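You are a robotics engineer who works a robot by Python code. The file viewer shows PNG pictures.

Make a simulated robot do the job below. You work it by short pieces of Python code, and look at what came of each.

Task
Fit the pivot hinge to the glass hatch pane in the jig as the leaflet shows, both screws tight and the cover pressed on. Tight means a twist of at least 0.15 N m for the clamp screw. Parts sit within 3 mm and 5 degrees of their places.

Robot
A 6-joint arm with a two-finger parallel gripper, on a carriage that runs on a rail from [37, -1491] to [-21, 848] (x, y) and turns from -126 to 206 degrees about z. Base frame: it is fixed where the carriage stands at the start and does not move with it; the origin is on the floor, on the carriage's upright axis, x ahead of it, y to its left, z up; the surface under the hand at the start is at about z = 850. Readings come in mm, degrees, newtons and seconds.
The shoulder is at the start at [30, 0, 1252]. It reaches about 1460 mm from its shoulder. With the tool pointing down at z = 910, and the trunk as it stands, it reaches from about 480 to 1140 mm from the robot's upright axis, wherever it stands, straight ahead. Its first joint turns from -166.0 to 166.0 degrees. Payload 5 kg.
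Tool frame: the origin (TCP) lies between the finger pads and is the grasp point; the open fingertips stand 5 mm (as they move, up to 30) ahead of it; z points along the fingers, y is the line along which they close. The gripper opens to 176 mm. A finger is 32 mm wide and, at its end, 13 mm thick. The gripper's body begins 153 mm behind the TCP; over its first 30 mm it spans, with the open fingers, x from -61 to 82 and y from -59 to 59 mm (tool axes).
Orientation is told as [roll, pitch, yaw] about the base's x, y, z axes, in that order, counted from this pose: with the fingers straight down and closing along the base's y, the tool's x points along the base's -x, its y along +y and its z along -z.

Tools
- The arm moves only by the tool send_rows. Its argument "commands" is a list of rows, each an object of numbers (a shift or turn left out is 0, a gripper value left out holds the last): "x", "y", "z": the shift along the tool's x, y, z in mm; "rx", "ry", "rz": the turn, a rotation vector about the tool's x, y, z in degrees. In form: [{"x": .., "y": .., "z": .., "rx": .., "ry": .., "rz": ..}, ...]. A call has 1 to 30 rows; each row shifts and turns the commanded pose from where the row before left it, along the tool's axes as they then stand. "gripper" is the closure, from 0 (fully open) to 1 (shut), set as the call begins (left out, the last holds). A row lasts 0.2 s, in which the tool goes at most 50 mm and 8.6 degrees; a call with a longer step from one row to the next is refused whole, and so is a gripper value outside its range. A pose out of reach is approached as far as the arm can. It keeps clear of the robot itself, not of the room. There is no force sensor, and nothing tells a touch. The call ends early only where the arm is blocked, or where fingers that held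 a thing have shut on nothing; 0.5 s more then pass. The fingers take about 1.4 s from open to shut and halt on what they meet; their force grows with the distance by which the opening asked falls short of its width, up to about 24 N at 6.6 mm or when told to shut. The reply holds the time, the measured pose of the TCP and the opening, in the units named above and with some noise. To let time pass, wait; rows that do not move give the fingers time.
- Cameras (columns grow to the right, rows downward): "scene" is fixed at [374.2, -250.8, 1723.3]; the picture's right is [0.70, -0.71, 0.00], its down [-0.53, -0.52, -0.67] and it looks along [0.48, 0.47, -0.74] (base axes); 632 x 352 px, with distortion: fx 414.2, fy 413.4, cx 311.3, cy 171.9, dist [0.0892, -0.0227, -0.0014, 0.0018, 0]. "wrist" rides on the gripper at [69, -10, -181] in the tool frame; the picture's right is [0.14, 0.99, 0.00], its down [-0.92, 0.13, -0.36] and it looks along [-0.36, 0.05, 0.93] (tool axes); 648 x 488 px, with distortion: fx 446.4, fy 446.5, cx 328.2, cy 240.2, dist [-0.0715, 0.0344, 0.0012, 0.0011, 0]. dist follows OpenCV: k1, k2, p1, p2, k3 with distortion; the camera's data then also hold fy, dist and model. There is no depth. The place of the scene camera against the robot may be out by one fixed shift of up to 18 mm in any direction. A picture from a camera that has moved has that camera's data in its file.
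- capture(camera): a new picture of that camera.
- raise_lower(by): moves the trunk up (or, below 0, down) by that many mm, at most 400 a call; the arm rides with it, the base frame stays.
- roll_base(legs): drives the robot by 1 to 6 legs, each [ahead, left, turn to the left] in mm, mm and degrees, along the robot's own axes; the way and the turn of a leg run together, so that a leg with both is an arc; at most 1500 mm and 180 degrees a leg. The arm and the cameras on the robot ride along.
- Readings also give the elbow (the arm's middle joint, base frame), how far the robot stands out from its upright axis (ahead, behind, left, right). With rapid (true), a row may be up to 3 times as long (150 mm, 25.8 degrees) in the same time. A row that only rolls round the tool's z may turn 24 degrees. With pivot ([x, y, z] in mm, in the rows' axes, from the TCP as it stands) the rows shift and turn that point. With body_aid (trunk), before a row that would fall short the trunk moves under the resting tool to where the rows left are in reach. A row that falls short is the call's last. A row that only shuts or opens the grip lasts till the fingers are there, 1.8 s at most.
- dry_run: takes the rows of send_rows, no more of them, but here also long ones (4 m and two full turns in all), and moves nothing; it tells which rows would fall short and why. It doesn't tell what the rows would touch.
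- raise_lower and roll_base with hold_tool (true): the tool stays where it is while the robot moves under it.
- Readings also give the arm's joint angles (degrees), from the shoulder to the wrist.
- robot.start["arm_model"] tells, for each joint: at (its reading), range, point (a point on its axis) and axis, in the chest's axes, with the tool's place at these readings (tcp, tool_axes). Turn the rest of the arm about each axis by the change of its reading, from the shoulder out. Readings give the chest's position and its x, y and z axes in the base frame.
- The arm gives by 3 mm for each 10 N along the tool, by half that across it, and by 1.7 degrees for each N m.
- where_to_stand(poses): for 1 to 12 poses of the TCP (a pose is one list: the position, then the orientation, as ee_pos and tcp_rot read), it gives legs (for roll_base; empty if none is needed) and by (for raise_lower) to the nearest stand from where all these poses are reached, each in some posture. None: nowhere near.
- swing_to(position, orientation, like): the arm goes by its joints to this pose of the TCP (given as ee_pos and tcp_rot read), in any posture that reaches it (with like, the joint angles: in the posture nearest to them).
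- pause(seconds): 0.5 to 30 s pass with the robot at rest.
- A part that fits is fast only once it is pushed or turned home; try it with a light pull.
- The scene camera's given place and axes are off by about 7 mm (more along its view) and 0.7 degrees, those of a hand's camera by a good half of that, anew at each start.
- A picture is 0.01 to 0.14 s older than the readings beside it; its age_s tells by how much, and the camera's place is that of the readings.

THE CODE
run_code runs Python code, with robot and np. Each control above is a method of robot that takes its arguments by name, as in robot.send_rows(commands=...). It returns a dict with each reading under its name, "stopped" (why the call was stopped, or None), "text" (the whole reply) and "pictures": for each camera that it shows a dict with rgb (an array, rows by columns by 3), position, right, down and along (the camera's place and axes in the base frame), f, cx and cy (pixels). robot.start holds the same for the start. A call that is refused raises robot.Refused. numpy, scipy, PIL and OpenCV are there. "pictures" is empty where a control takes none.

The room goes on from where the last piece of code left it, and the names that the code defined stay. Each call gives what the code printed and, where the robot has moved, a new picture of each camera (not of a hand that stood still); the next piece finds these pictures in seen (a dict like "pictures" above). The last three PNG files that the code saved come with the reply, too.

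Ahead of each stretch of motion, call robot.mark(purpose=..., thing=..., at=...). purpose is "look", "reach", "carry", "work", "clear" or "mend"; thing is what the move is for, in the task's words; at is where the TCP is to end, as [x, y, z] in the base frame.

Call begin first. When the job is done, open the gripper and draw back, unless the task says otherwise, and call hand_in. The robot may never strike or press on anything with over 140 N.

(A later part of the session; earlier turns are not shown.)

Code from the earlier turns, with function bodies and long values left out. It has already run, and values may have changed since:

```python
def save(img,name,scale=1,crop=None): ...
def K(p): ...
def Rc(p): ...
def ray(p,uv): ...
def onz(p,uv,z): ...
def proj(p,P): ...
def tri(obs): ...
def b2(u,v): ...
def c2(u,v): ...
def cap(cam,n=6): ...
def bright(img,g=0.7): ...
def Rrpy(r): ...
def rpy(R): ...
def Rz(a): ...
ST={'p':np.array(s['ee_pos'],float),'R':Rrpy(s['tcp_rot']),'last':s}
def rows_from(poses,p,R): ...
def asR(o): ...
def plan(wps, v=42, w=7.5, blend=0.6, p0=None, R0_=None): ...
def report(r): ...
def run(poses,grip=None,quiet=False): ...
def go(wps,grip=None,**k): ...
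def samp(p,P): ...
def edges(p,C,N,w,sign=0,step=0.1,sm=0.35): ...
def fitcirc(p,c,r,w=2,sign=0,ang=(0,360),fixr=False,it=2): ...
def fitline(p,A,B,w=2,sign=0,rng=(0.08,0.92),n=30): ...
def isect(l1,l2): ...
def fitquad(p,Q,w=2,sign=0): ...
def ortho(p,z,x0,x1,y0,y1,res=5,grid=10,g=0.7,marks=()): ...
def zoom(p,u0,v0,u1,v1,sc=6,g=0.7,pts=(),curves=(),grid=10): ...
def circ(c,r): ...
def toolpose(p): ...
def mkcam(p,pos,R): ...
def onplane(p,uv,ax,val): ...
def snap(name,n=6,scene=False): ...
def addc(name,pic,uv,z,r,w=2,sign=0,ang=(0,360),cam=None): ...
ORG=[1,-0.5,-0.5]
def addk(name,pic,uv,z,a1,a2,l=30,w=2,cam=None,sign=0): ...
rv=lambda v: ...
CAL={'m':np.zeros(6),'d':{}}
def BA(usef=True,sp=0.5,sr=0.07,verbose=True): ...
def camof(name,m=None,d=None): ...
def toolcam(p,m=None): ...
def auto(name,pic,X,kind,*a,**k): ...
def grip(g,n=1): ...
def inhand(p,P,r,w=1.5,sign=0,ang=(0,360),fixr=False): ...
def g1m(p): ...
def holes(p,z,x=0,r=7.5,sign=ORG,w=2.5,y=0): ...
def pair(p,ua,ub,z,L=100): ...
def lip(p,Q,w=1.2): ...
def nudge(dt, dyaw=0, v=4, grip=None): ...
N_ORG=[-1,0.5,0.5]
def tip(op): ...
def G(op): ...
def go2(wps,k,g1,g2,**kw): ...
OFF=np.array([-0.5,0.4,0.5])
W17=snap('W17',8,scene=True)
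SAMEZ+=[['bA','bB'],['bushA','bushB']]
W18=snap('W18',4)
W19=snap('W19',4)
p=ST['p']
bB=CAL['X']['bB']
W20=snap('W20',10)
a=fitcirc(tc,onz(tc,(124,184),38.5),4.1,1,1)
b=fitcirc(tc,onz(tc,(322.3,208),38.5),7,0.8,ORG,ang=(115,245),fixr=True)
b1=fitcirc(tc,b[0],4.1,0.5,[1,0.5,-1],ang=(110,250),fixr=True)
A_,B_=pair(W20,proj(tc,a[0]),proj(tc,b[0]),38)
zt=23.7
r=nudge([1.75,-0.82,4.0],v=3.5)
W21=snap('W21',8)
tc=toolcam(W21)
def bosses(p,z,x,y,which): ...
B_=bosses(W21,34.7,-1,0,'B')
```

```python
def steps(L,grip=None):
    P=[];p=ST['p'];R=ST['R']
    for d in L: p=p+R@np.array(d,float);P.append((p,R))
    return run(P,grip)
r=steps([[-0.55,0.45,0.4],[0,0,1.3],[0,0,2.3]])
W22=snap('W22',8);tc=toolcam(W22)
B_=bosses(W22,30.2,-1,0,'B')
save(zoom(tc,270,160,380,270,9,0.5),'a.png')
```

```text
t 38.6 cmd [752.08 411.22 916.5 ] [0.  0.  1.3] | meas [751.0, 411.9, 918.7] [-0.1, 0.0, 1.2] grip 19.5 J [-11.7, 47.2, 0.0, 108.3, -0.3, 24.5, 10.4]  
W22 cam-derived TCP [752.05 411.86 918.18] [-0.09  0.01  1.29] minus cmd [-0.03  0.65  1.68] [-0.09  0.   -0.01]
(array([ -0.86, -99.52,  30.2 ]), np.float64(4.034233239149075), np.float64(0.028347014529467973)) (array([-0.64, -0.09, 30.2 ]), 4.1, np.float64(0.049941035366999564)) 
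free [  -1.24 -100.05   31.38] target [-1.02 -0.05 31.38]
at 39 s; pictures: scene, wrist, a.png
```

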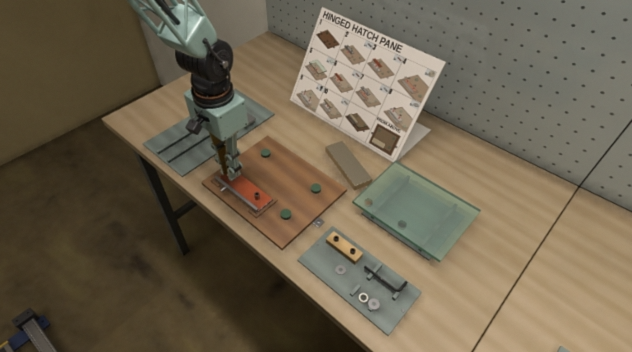

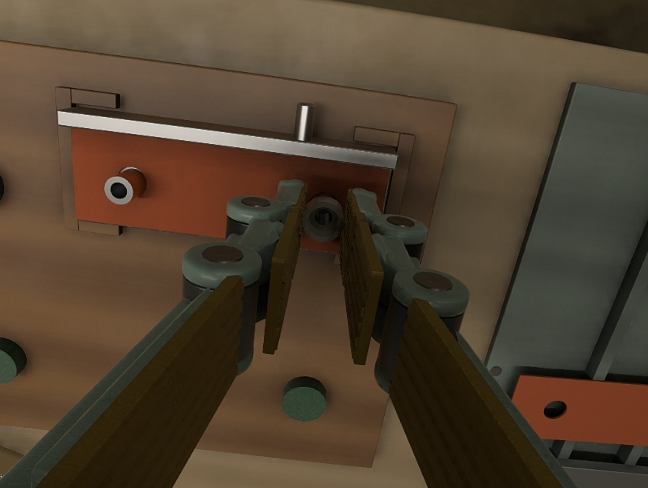

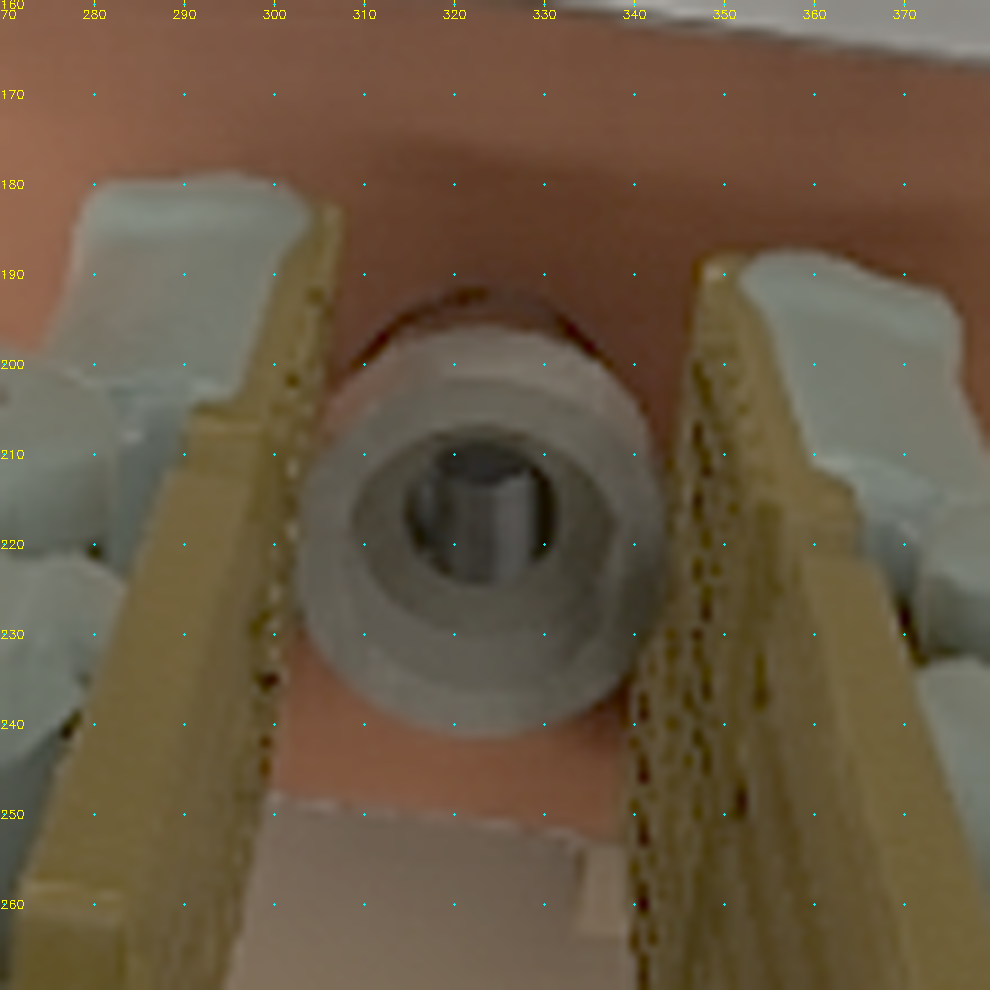

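```python
r=nudge([0,0,14],v=6)
W23=snap('W23',8);tc=toolcam(W23)
print(holes(W23,17,x=-1,y=-50,r=4.1,sign=1,w=1.5),inhand(W23,[-1,0,23.7],10,1,ORG,ang=(120,240),fixr=True))
save(zoom(tc,270,160,380,270,9,0.5),'a.png')
```

```text
t 39.7 cmd [752.08 411.22 902.5 ] [0.  0.  1.3] | meas [751.4, 412.4, 902.9] [-0.1, 0.0, 1.2] grip 19.5 J [-11.7, 48.4, 0.0, 108.2, -0.3, 23.4, 10.5]  
W23 cam-derived TCP [752.   412.09 902.86] [-0.19 -0.07  1.38] minus cmd [-0.09  0.87  0.36] [-0.18 -0.08  0.08]
(array([  -1.3 , -100.25,   16.37]), array([-1.07, -0.25, 16.37])) (array([-1.41,  0.4 , 23.7 ]), 10, np.float64(0.24127552219036197))
at 40 s; pictures: scene, wrist, a.png
```

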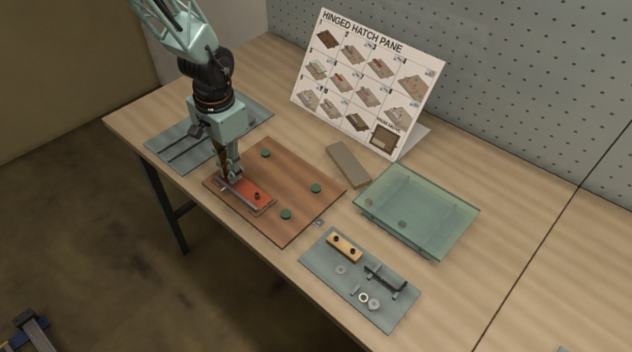

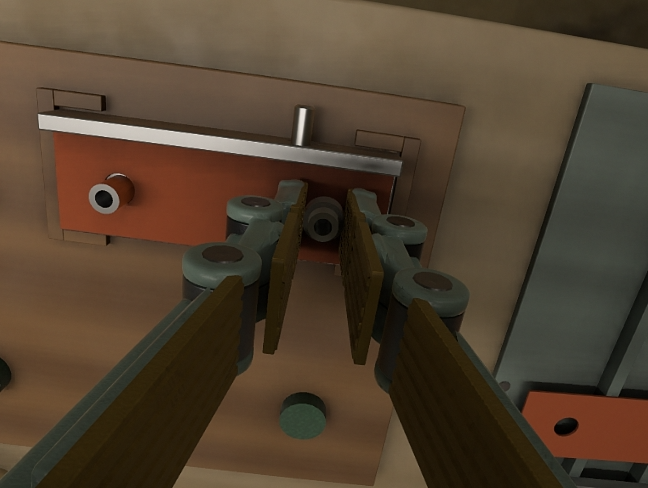

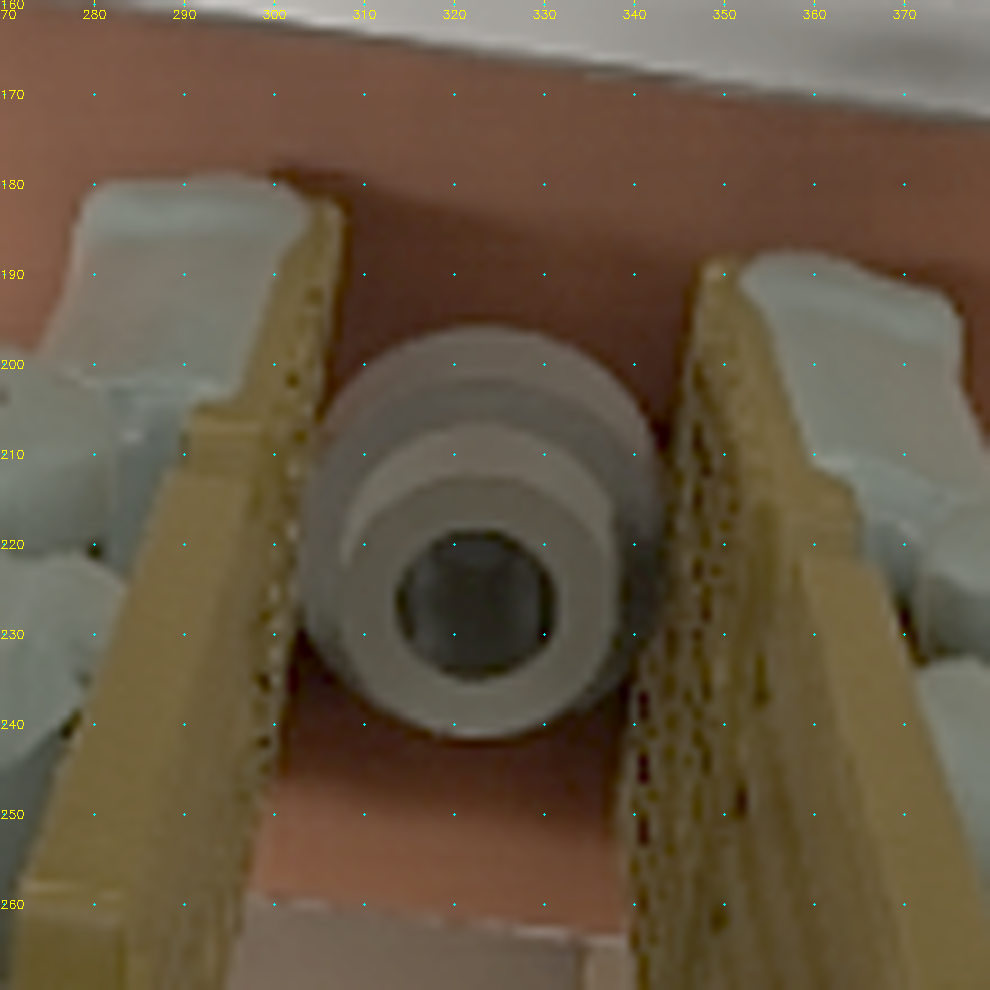

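```python
C0=camof('W0');C1=camof('W1');C17=camof('W17')
save(ortho(C0,894,870,1110,-160,150,4),'a.png');save(ortho(C1,894,870,1110,-10,300,4),'b.png');save(zoom(W17,0,370,400,488,3.5,0.55,grid=20),'c.png')
```

```text
at 40 s; pictures: a.png, b.png, c.png
```

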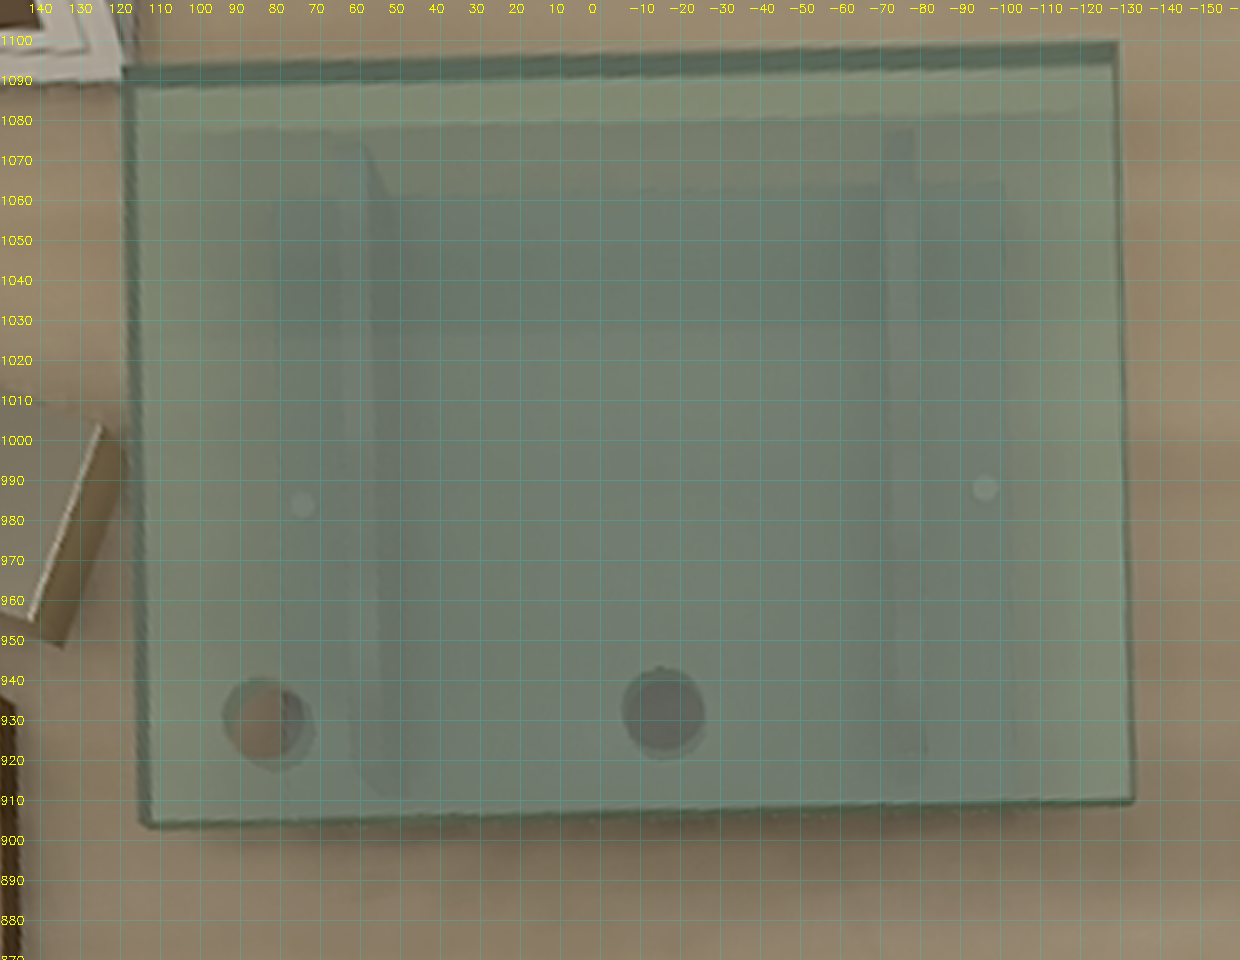

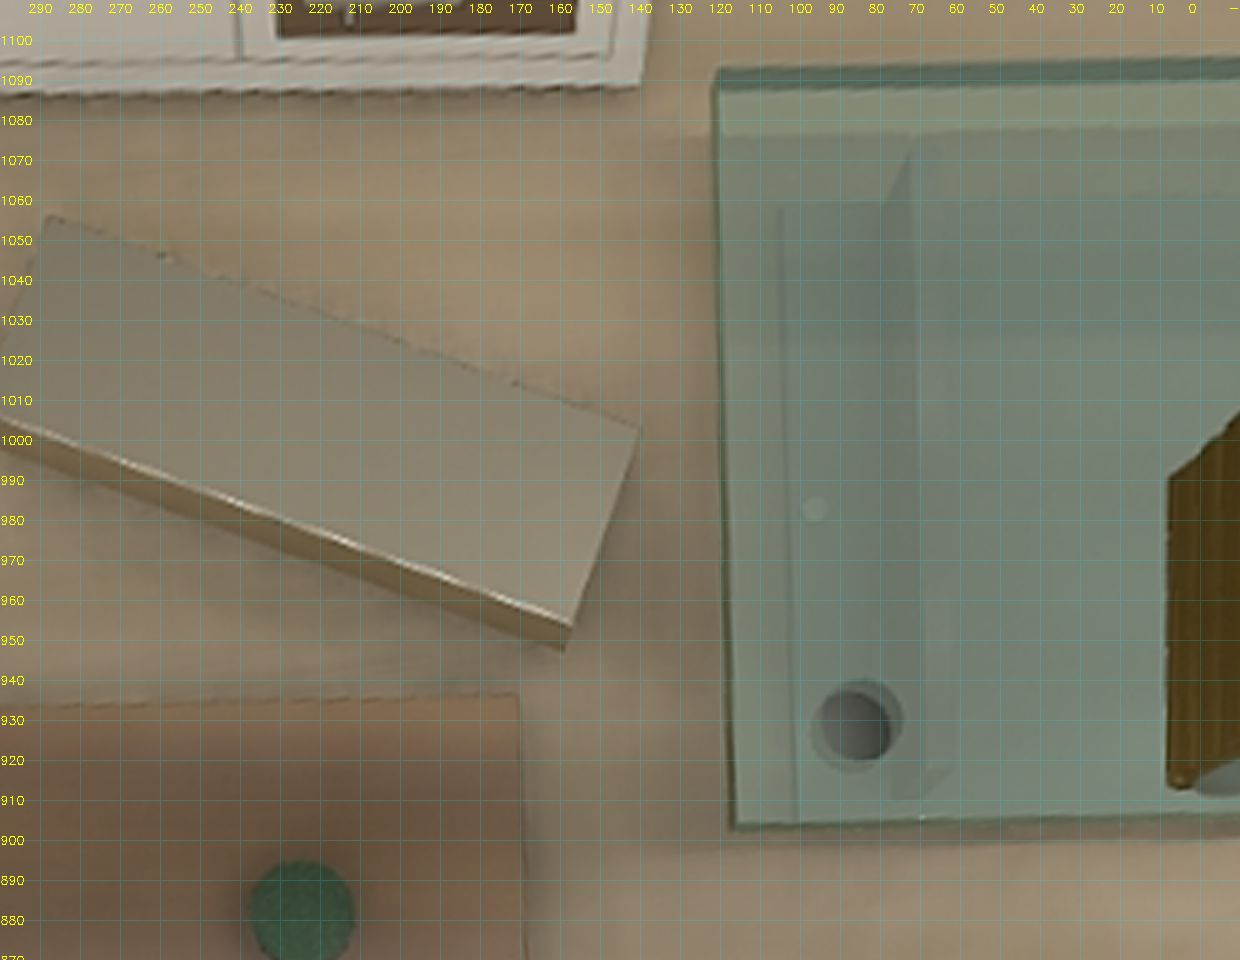

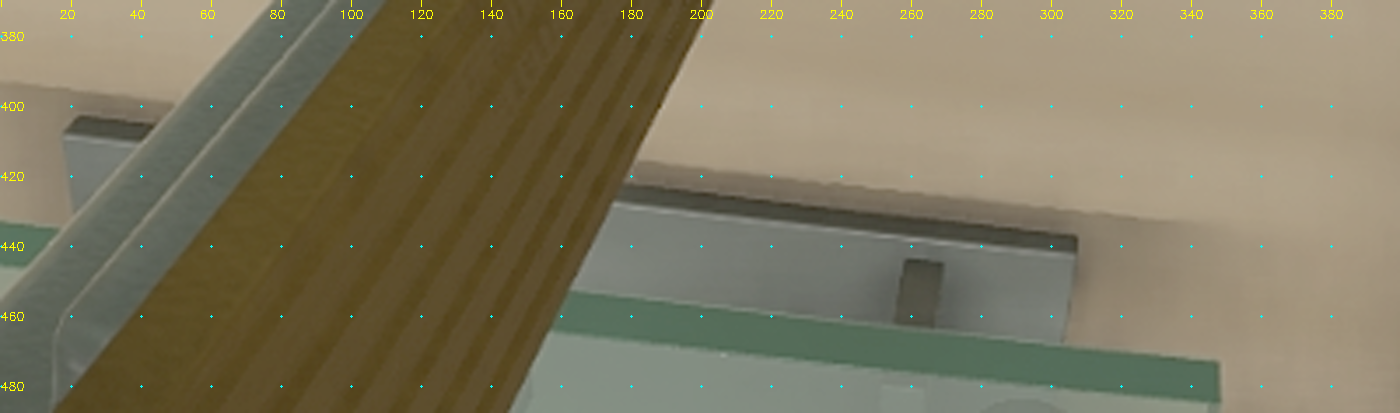

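```python
robot.mark(purpose='clear',thing='first bush',at=[752,412,950])
grip(G(40))
robot.mark(purpose='reach',thing='second bush',at=[735,-55,887])
p=ST['p']
r=go([([p[0],p[1],952],None,28),(np.array([735.4,-55.3,945])-OFF,[0,0,-88.7]),(np.array([735.4,-55.3,906])-OFF,None,20)],w=8.4)
W24=snap('W24',8,scene=True);C24=camof('W24')
save(ortho(C24,864,690,840,-130,10,8),'a.png');save(bright(W24['rgb']),'b.png',2)
```

```text
t 40.5 cmd [752.08 411.22 902.5 ] [0.  0.  1.3] | meas [750.7, 412.6, 902.2] [-0.1, 0.0, 1.2] grip 40.8 J [-11.7, 48.5, 0.0, 108.4, -0.3, 23.2, 10.5]  
t 44.3 cmd [735.9 -55.7 905.5] [  0.    0.  -88.7] | meas [735.5, -54.5, 907.8] [0.2, -0.1, -88.4] grip 40.8 J [24.0, 49.7, 0.0, 103.0, 0.0, 27.1, 64.3]  
W24 cam-derived TCP [735.85 -55.43 909.84] [  0.12  -0.26 -88.47] minus cmd [-0.05  0.27  4.34] [-0.26 -0.13  0.23]
at 44 s; pictures: scene, wrist, a.png, b.png
```

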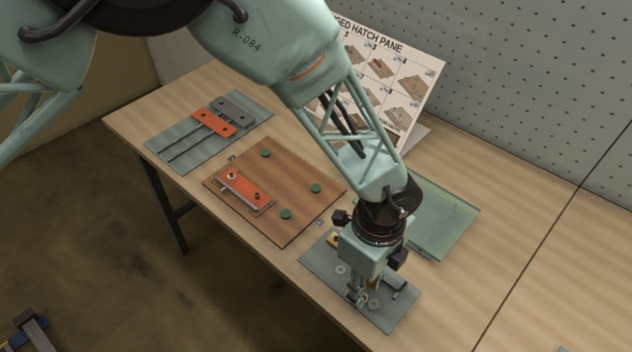

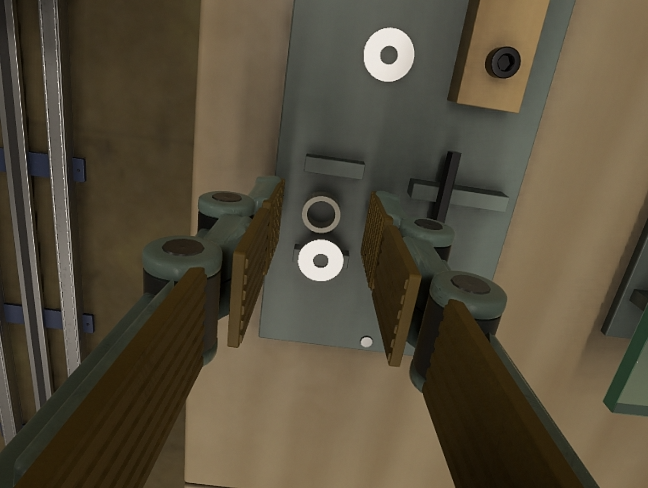

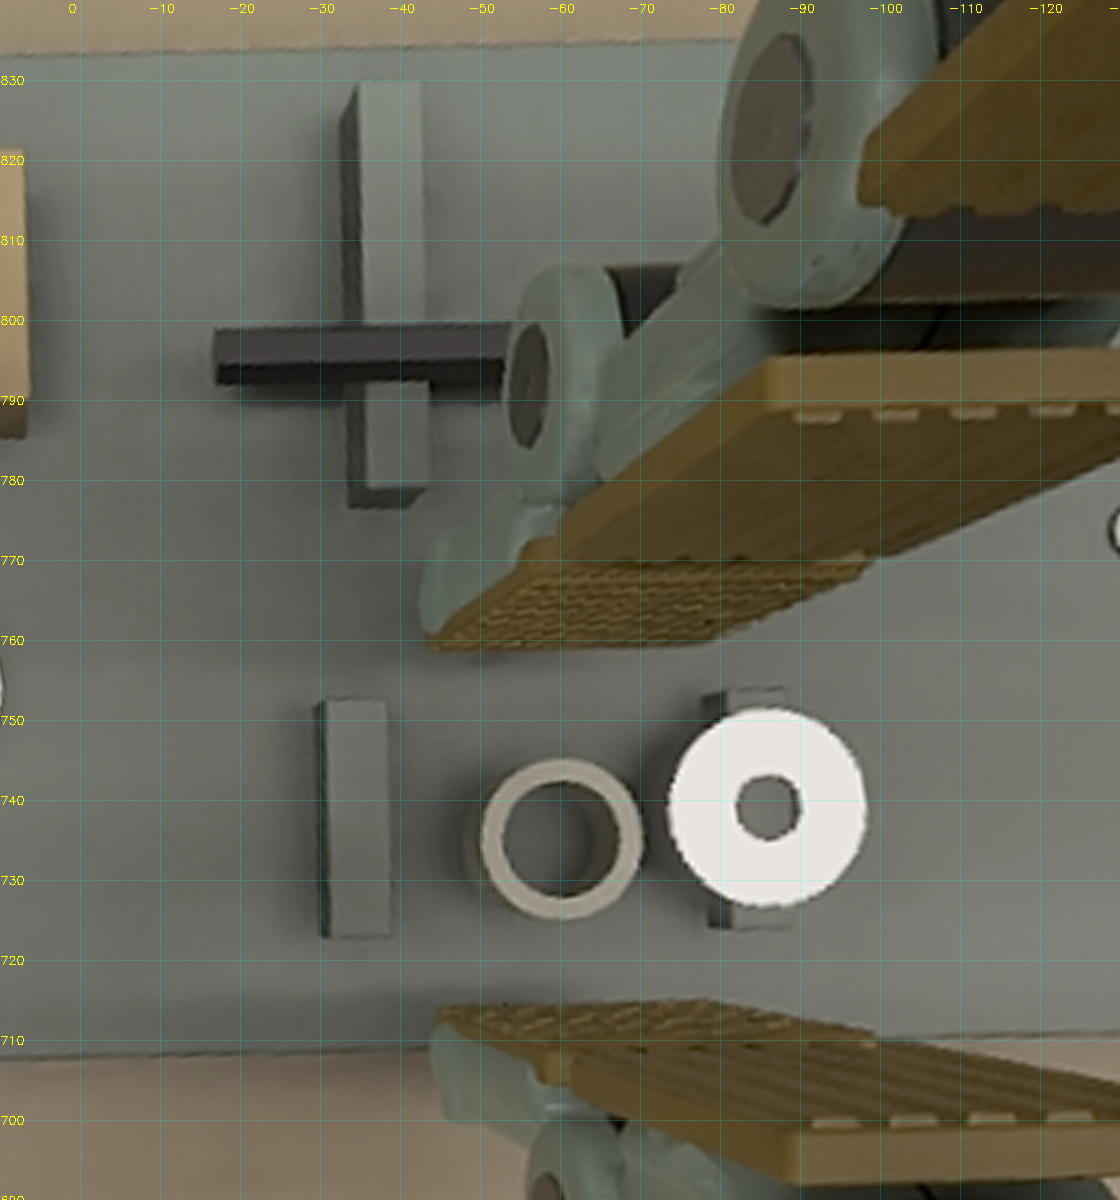

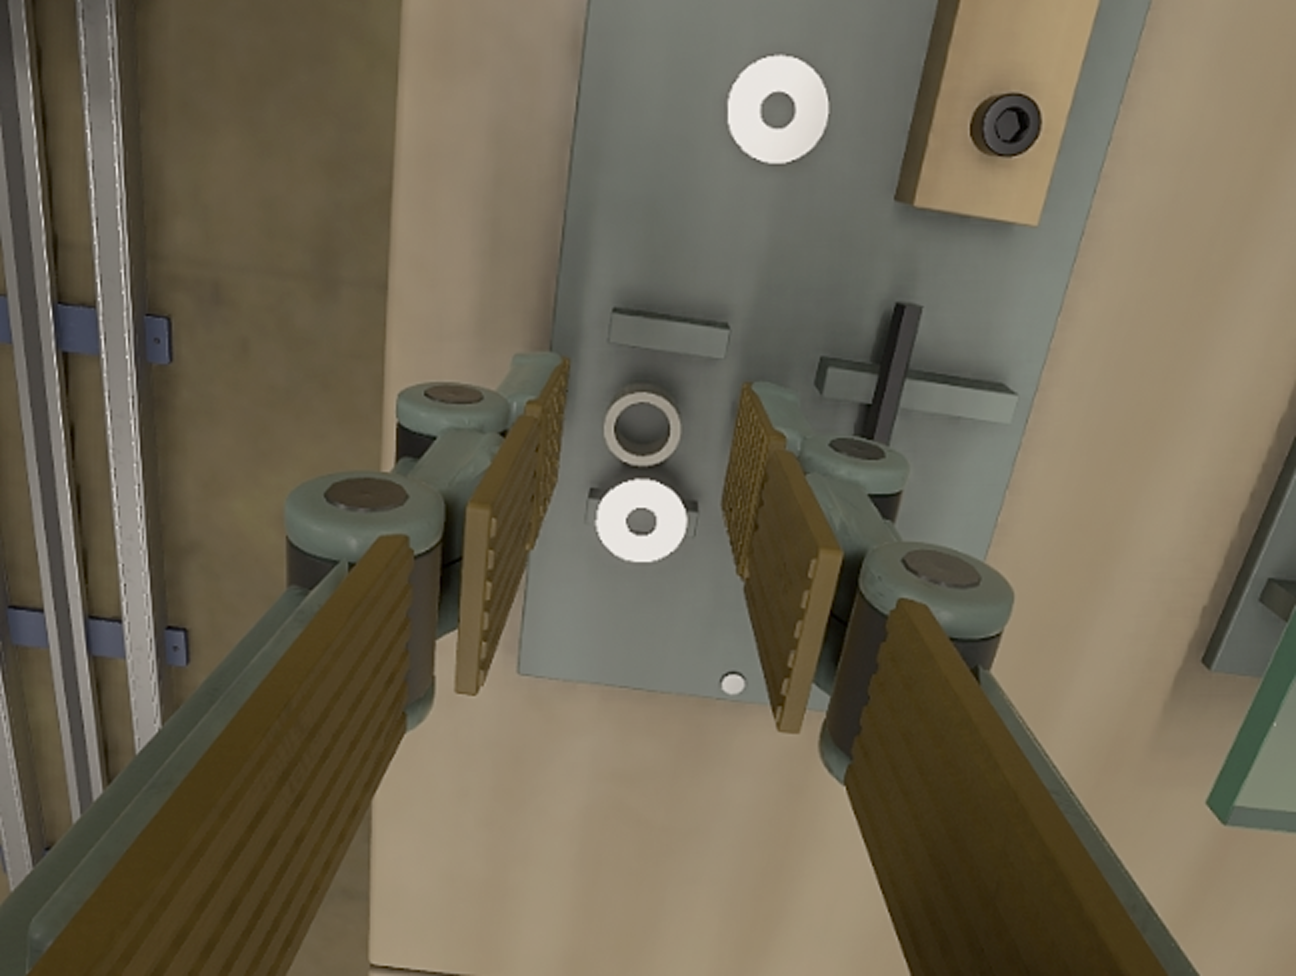

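```python
addc('washerA','W24',np.array(c2(778,109)),856,12,1.5,-1,cam=C24)
addc('washerB','W24',np.array(c2(641,520)),864,12.2,1.5,-1,cam=C24)
addc('bushB','W24',np.array(c2(642,429)),864,7.4,1.2,1,cam=C24)
addc('dot3','W24',np.array(c2(733,684)),855,4,1.2,-1,cam=C24);addc('dot3','W0',np.array(c2(502,73)),855,3.8,1.2,-1,cam=camof('W0'))
SAMEZ[3].append('dot3')
BA(True,sp=1.0,sr=0.1)
C24=camof('W24');print(C24['tcp'],[C24['Rt'].T@(CAL['X'][n]-C24['tcp']) for n in ('bushB','washerB')])
print(onz(C24,[c2(609,343),c2(725,358)],862))
```

```text
washerA W24 [754.5   22.12 856.  ] r 12.21 e 0.04 moved [-0.26  0.41]
washerB W24 [739.02 -86.01 864.  ] r 12.26 e 0.06 moved [-0.05  0.57]
bushB W24 [735.09 -60.21 864.  ] r 7.35 e 0.03 moved [-0.06  0.06]
dot3 W24 [ 775.7  -138.74  855.  ] r 3.50 e 0.05 moved [-0.19 -0.02]
dot3 W0 [ 775.61 -135.64  855.  ] r 3.72 e 0.13 moved [-0.2  -0.06]
mount [-4.16  2.28 -0.   -0.09  0.33 -0.09] sd [0.32 0.26 4.   0.06 0.08 0.06] rms px 0.10628707578013168 finger 1.1209758759129826 hw,pl,dw [15.66 41.65  1.  ] tips {38.7: 28.55, 84.0: 27.79, 131.8: 19.53, 176.1: 4.16}
W0 [ 1.15 -0.54  0.41 -0.02 -0.08 -0.02]
W1 [ 0.14  0.28  0.25  0.04 -0.02  0.01]
W15 [-2.27  0.07 -0.04  0.02 -0.03 -0.04]
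W16 [-0.09 -0.14  0.57  0.02 -0.1   0.03]
W17 [-0.87 -0.07  0.74 -0.01  0.01 -0.05]
W2 [ 1.53  0.2   0.05  0.01 -0.12  0.03]
W24 [ 0.18  1.1  -2.03  0.01  0.01  0.06]
W3 [-0.37 -0.86  0.39  0.01 -0.   -0.08]
W4 [ 0.93 -1.65  0.09  0.03  0.02 -0.06]
W8 [ 0.43  0.16 -0.41 -0.02  0.16  0.03]
W9 [-1.21  1.35 -0.57 -0.05  0.02  0.01]
bA [755.21 311.93 886.65]; bB [752.75 411.95 886.35]; bushA [744.11  73.88 863.81]; bushB [735.19 -58.49 863.75]; dot1 [769.33 110.27 854.93]; dot2 [848.9  541.16 854.8 ]; dot3 [ 775.49 -136.22  854.89]; g1A [787.48 582.39 866.06]; g1B [784.57 682.35 866.05]; g1c1 [763.41 550.74 866.  ]; g1c2 [813.46 552.14 866.06]; g1c3 [758.7  712.36 865.99]; g2A [864.83 583.13 866.03]; g2B [859.3  682.91 866.02]; g2c1 [841.53 550.86 865.99]; g2c2 [891.66 553.62 865.92]; hA [704.34 578.93 890.65]; hB [704.87 678.9  890.65]; hc1 [729.52 547.21 871.  ]; hc2 [730.2  710.25 870.99]; jigNL [690.18 471.52 859.32]; pad1 [771.9  222.55 870.32]; pad2 [886.64 225.   870.22]; pad3 [881.86 420.04 870.41]; plA [932.86 581.23 872.02]; plB [930.4  681.09 872.01]; tabL [810.41 485.78 855.26]; tabR [818.83 151.78 855.22]; tray2c [833.09 118.67 854.85]; washerA [754.24  23.15 856.43]; washerB [739.16 -83.9  864.09]; 
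[736.03 -54.33 907.81] [array([-3.94, -1.04, 44.07]), array([-29.46,   2.21,  43.85])]
[[723.44 -38.02 862.  ]
 [752.92 -36.95 862.  ]]
at 44 s; pictures: none, as the robot has not moved
```

```python
r=nudge([-1.35,-1.04,19.8],v=10)
W25=snap('W25',6);tc=toolcam(W25)
print(inhand(W25,[-2.6,0,23.5],10,2,-1,ang=(100,260)),inhand(W25,[-28,3.2,23.3],12,2,-1),inhand(W25,[80,17,31],12,3,-1))
save(ortho(tc,24,-50,40,-45,45,10),'a.png')
```

```text
t 45.4 cmd [734.89 -57.07 885.7 ] [  0.    0.  -88.7] | meas [734.8, -56.0, 886.6] [0.3, -0.1, -88.4] grip 40.8 J [24.1, 51.3, 0.0, 103.1, 0.0, 25.4, 64.2]  
W25 cam-derived TCP [735.67 -56.58 886.12] [  0.24  -0.22 -88.34] minus cmd [0.78 0.5  0.42] [-0.22 -0.24  0.36]
(array([-3.4 ,  0.46, 23.5 ]), np.float64(10.01265118949019), np.float64(0.03837606810295835)) (array([-29.06,   3.65,  23.3 ]), np.float64(12.163414138194451), np.float64(0.038222957422545)) (array([78.1 , 21.85, 31.  ]), np.float64(12.100366094249317), np.float64(0.03667116126077108))
at 45 s; pictures: scene, wrist, a.png
```

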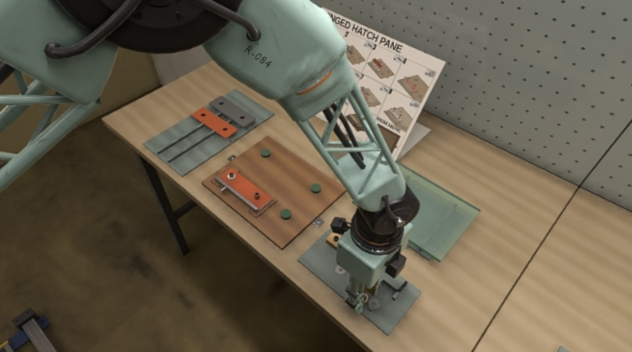

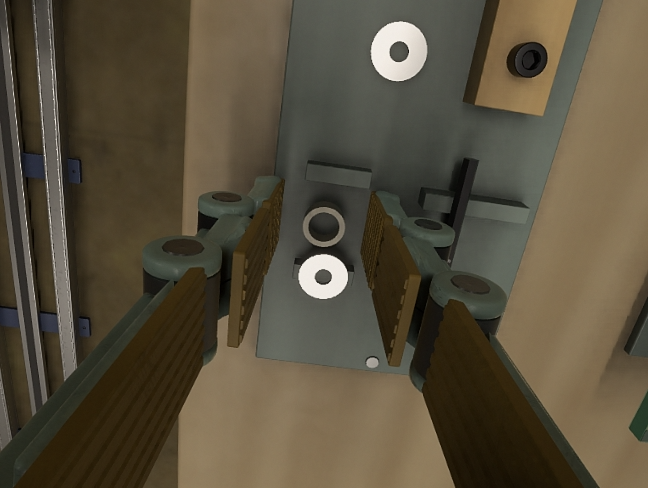

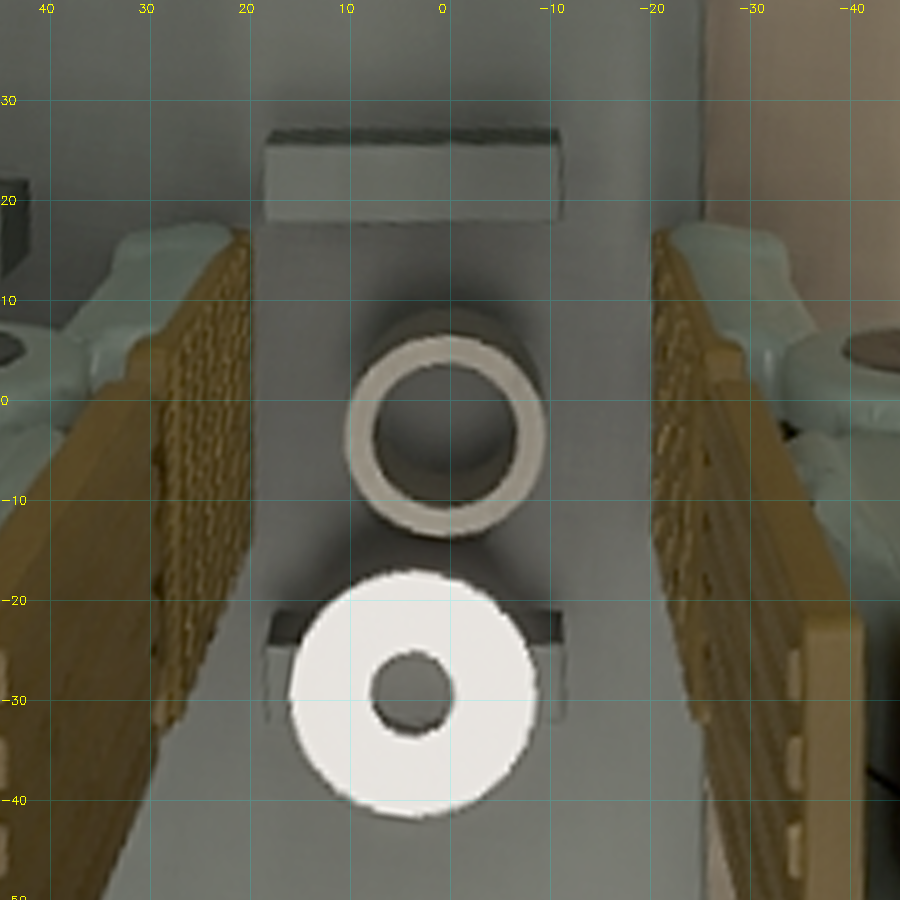

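```python
r=grip(1.0)
W26=snap('W26',6)
bt=inhand(W26,[-3.3,0,23.2],7.3,1,1);print(bt,inhand(W26,[-3.3,0,23.2],10,0.8,-1,ang=(120,240),fixr=True),inhand(W26,[-29,3.6,23.3],12,2,-1))
assert 15<r['grip_width']<22
robot.mark(purpose='carry',thing='second bush',at=[752,312,903])
p=ST['p'];bA=CAL['X']['bA'];OFF=np.array([-0.3,0.6,0.5])
t=np.array([bA[0]-3.3,bA[1],0])
r=go([([p[0],p[1],945],None,25),(t+[0,0,945]-OFF,[0,0,1.3]),(t+[0,0,922.5]-OFF,None,11)],w=8.4)
W27=snap('W27',10)
save(zoom(W27,270,160,380,270,9,0.5),'a.png');save(zoom(W26,270,160,380,270,9,0.5),'b.png')
```

```text
t 46.2 cmd [734.89 -57.07 885.7 ] [  0.    0.  -88.7] | meas [734.8, -56.1, 886.6] [0.3, -0.1, -88.4] grip 19.4 J [24.1, 51.3, 0.0, 103.1, -0.1, 25.4, 64.2]  
W26 cam-derived TCP [735.58 -56.7  886.12] [  0.24  -0.23 -88.34] minus cmd [0.69 0.38 0.42] [-0.22 -0.24  0.36]
(array([-3.3 , -0.05, 23.2 ]), np.float64(7.315099814653673), np.float64(0.04343322934666638)) (array([-3.28, -0.02, 23.2 ]), 10, np.float64(0.029096490097337835)) (array([-29.  ,   3.62,  23.3 ]), np.float64(12.128254087800968), np.float64(0.07256156004927483))
t 49.9 cmd [752.21 311.33 922.  ] [0.  0.  1.3] | meas [750.1, 312.7, 923.6] [0.0, 0.1, 1.2] grip 19.4 J [-3.9, 46.1, 0.0, 110.3, 0.1, 23.8, 2.3]  
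W27 cam-derived TCP [750.66 311.63 923.46] [0.03 0.12 1.36] minus cmd [-1.55  0.3   1.46] [0.03 0.12 0.06]
at 50 s; pictures: scene, wrist, a.png, b.png
```

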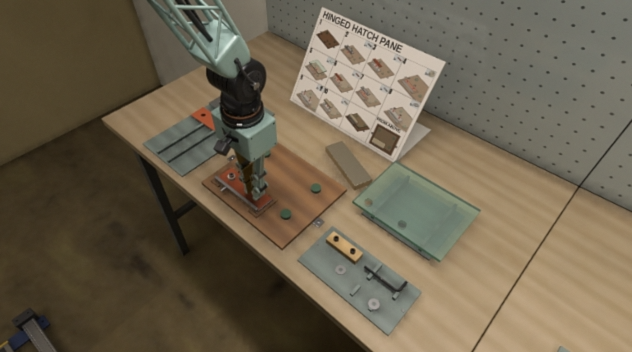

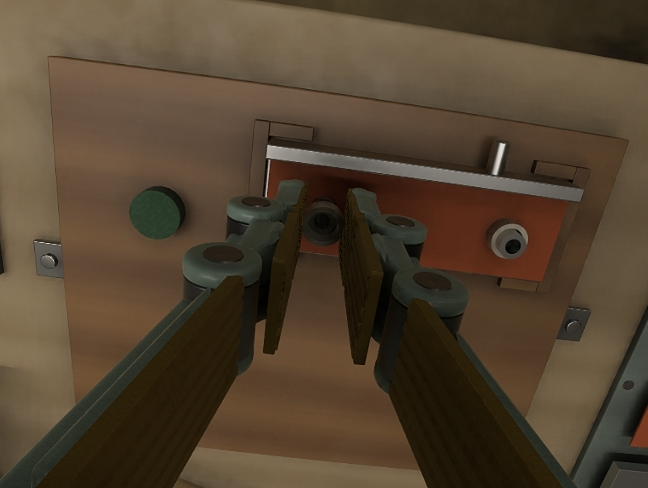

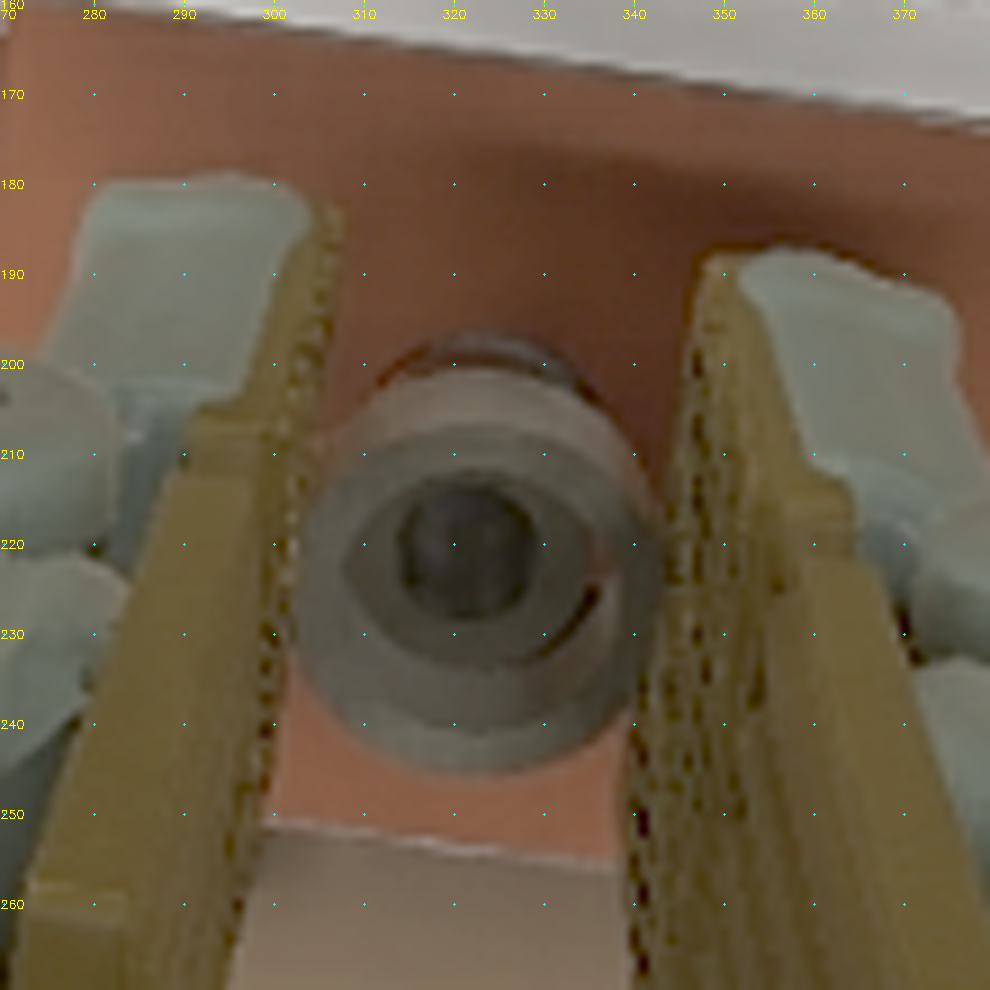

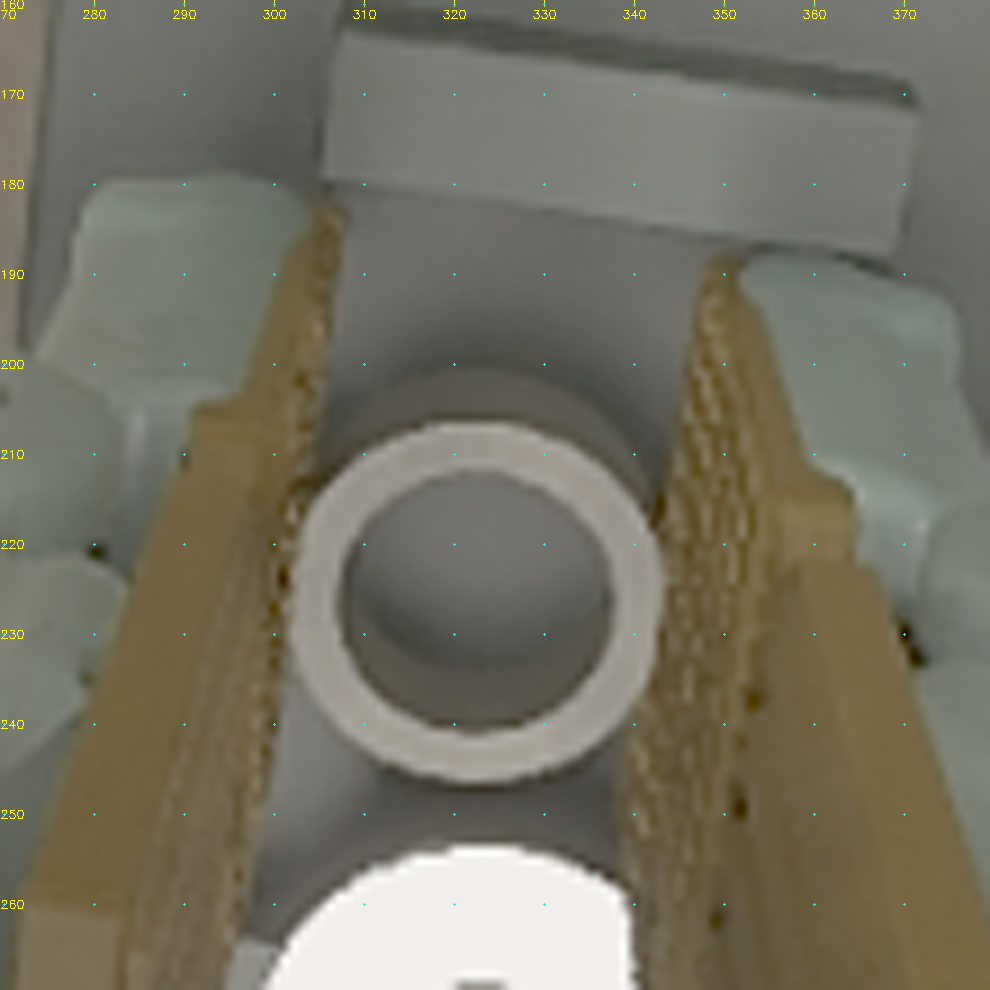

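```python
def bosses(p,z,x,y,which,s2=1,ang=(70,290)):
    tc=toolcam(p);sg=-1 if which=='B' else 1
    a=fitcirc(tc,[x+0.3*sg,y+100*sg,z],4.1,1.5,1);b=fitcirc(tc,a[0]+[-0.3*sg,-100*sg,0],4.1,0.9,s2,ang=ang,fixr=True)
    A_,B_=pair(p,proj(tc,a[0]),proj(tc,b[0]),z);print('free',A_,'e %.2f'%a[2],'target',B_,'e %.2f'%b[2]);return B_
tc=toolcam(W27);g=onz(tc,(321.3,220.5),36.5)
B_=bosses(W27,36.5,g[0],g[1],'A')
bot=np.array([-3.3,-0.03,32.8]);d=B_-bot;print(d)
assert np.abs(d[:2]).max()<3 and 1.5<d[2]<6
r=nudge([d[0],d[1],d[2]-1.2],v=3.5)
W28=snap('W28',8);B_=bosses(W28,34,-3.3,0,'A');print(B_-bot)
save(zoom(toolcam(W28),270,160,380,270,9,0.5,curves=[circ(B_,4.1)]),'a.png')
```

```text
free [-4.9  99.58 37.25] e 0.04 target [-5.25 -0.42 37.25] e 0.09
[-1.95 -0.39  4.45]
t 50.9 cmd [754.17 310.98 918.75] [0.  0.  1.3] | meas [753.9, 312.0, 920.4] [0.0, 0.2, 1.2] grip 19.4 J [-3.9, 46.6, 0.0, 109.8, -0.1, 23.8, 2.5]  
W28 cam-derived TCP [754.4  313.27 919.67] [0.07 0.12 1.22] minus cmd [0.22 2.29 0.91] [ 0.06  0.12 -0.08]
free [-1.38 99.05 32.5 ] e 0.02 target [-1.68 -0.95 32.5 ] e 0.15
[ 1.62 -0.92 -0.3 ]
at 51 s; pictures: scene, wrist, a.png
```

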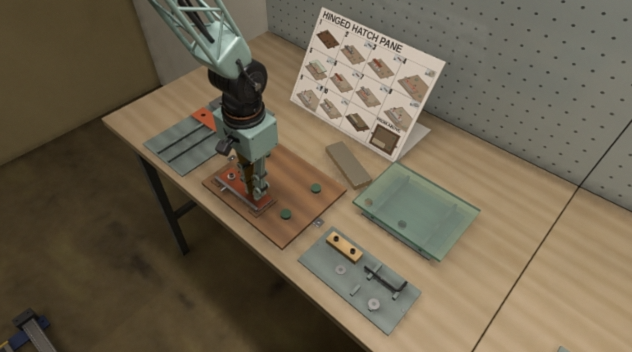

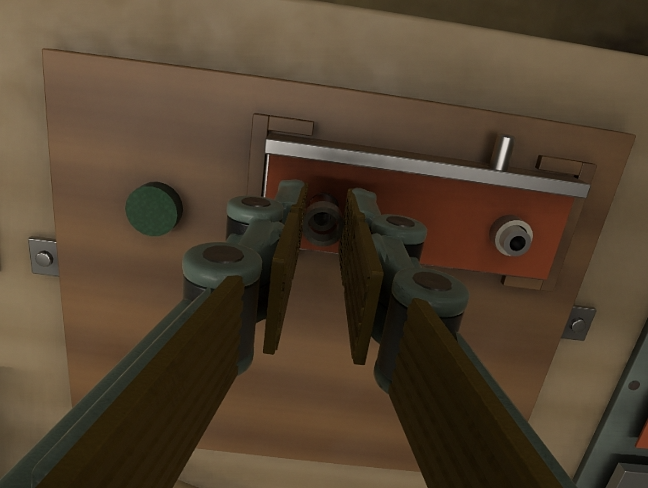

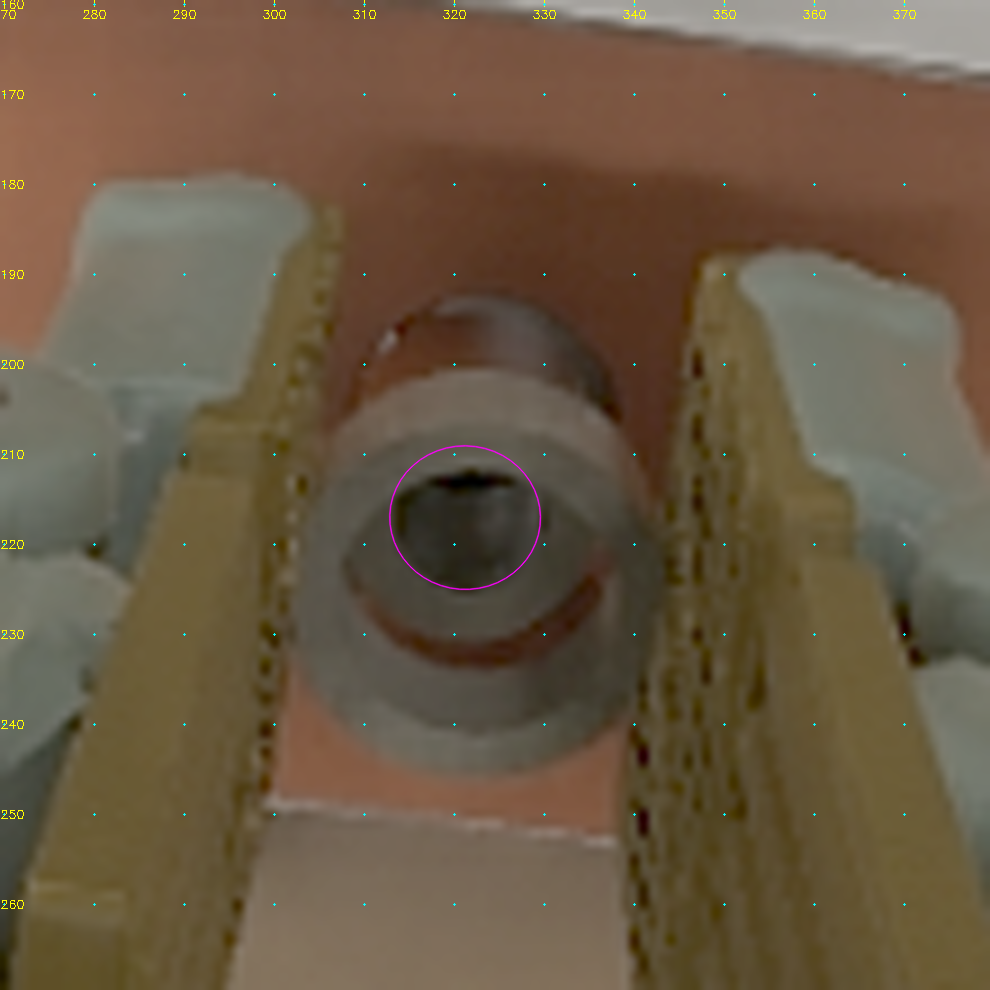

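```python
r=steps([[0.8,-0.45,0.1],[0.8,-0.45,0.5],[0,0,0.9],[0,0.6,0.7],[0,0.6,0.6]])
W29=snap('W29',8);B_=bosses(W29,31,-3.3,0,'A');print(B_-bot)
save(zoom(toolcam(W29),270,160,380,270,9,0.5,curves=[circ(B_,4.1)]),'a.png')
```

```text
t 52.1 cmd [752.56 311.24 915.95] [0.  0.  1.3] | meas [752.7, 312.4, 917.3] [-0.1, 0.0, 1.3] grip 19.4 J [-4.0, 46.6, 0.0, 110.3, -0.3, 23.0, 2.8]  
W29 cam-derived TCP [750.42 312.62 915.64] [-0.18 -0.14  1.3 ] minus cmd [-2.15  1.38 -0.31] [-0.18 -0.14  0.  ]
free [-3.7  99.27 30.54] e 0.03 target [-3.71 -0.73 30.54] e 0.03
[-0.41 -0.7  -2.26]
at 52 s; pictures: scene, wrist, a.png
```

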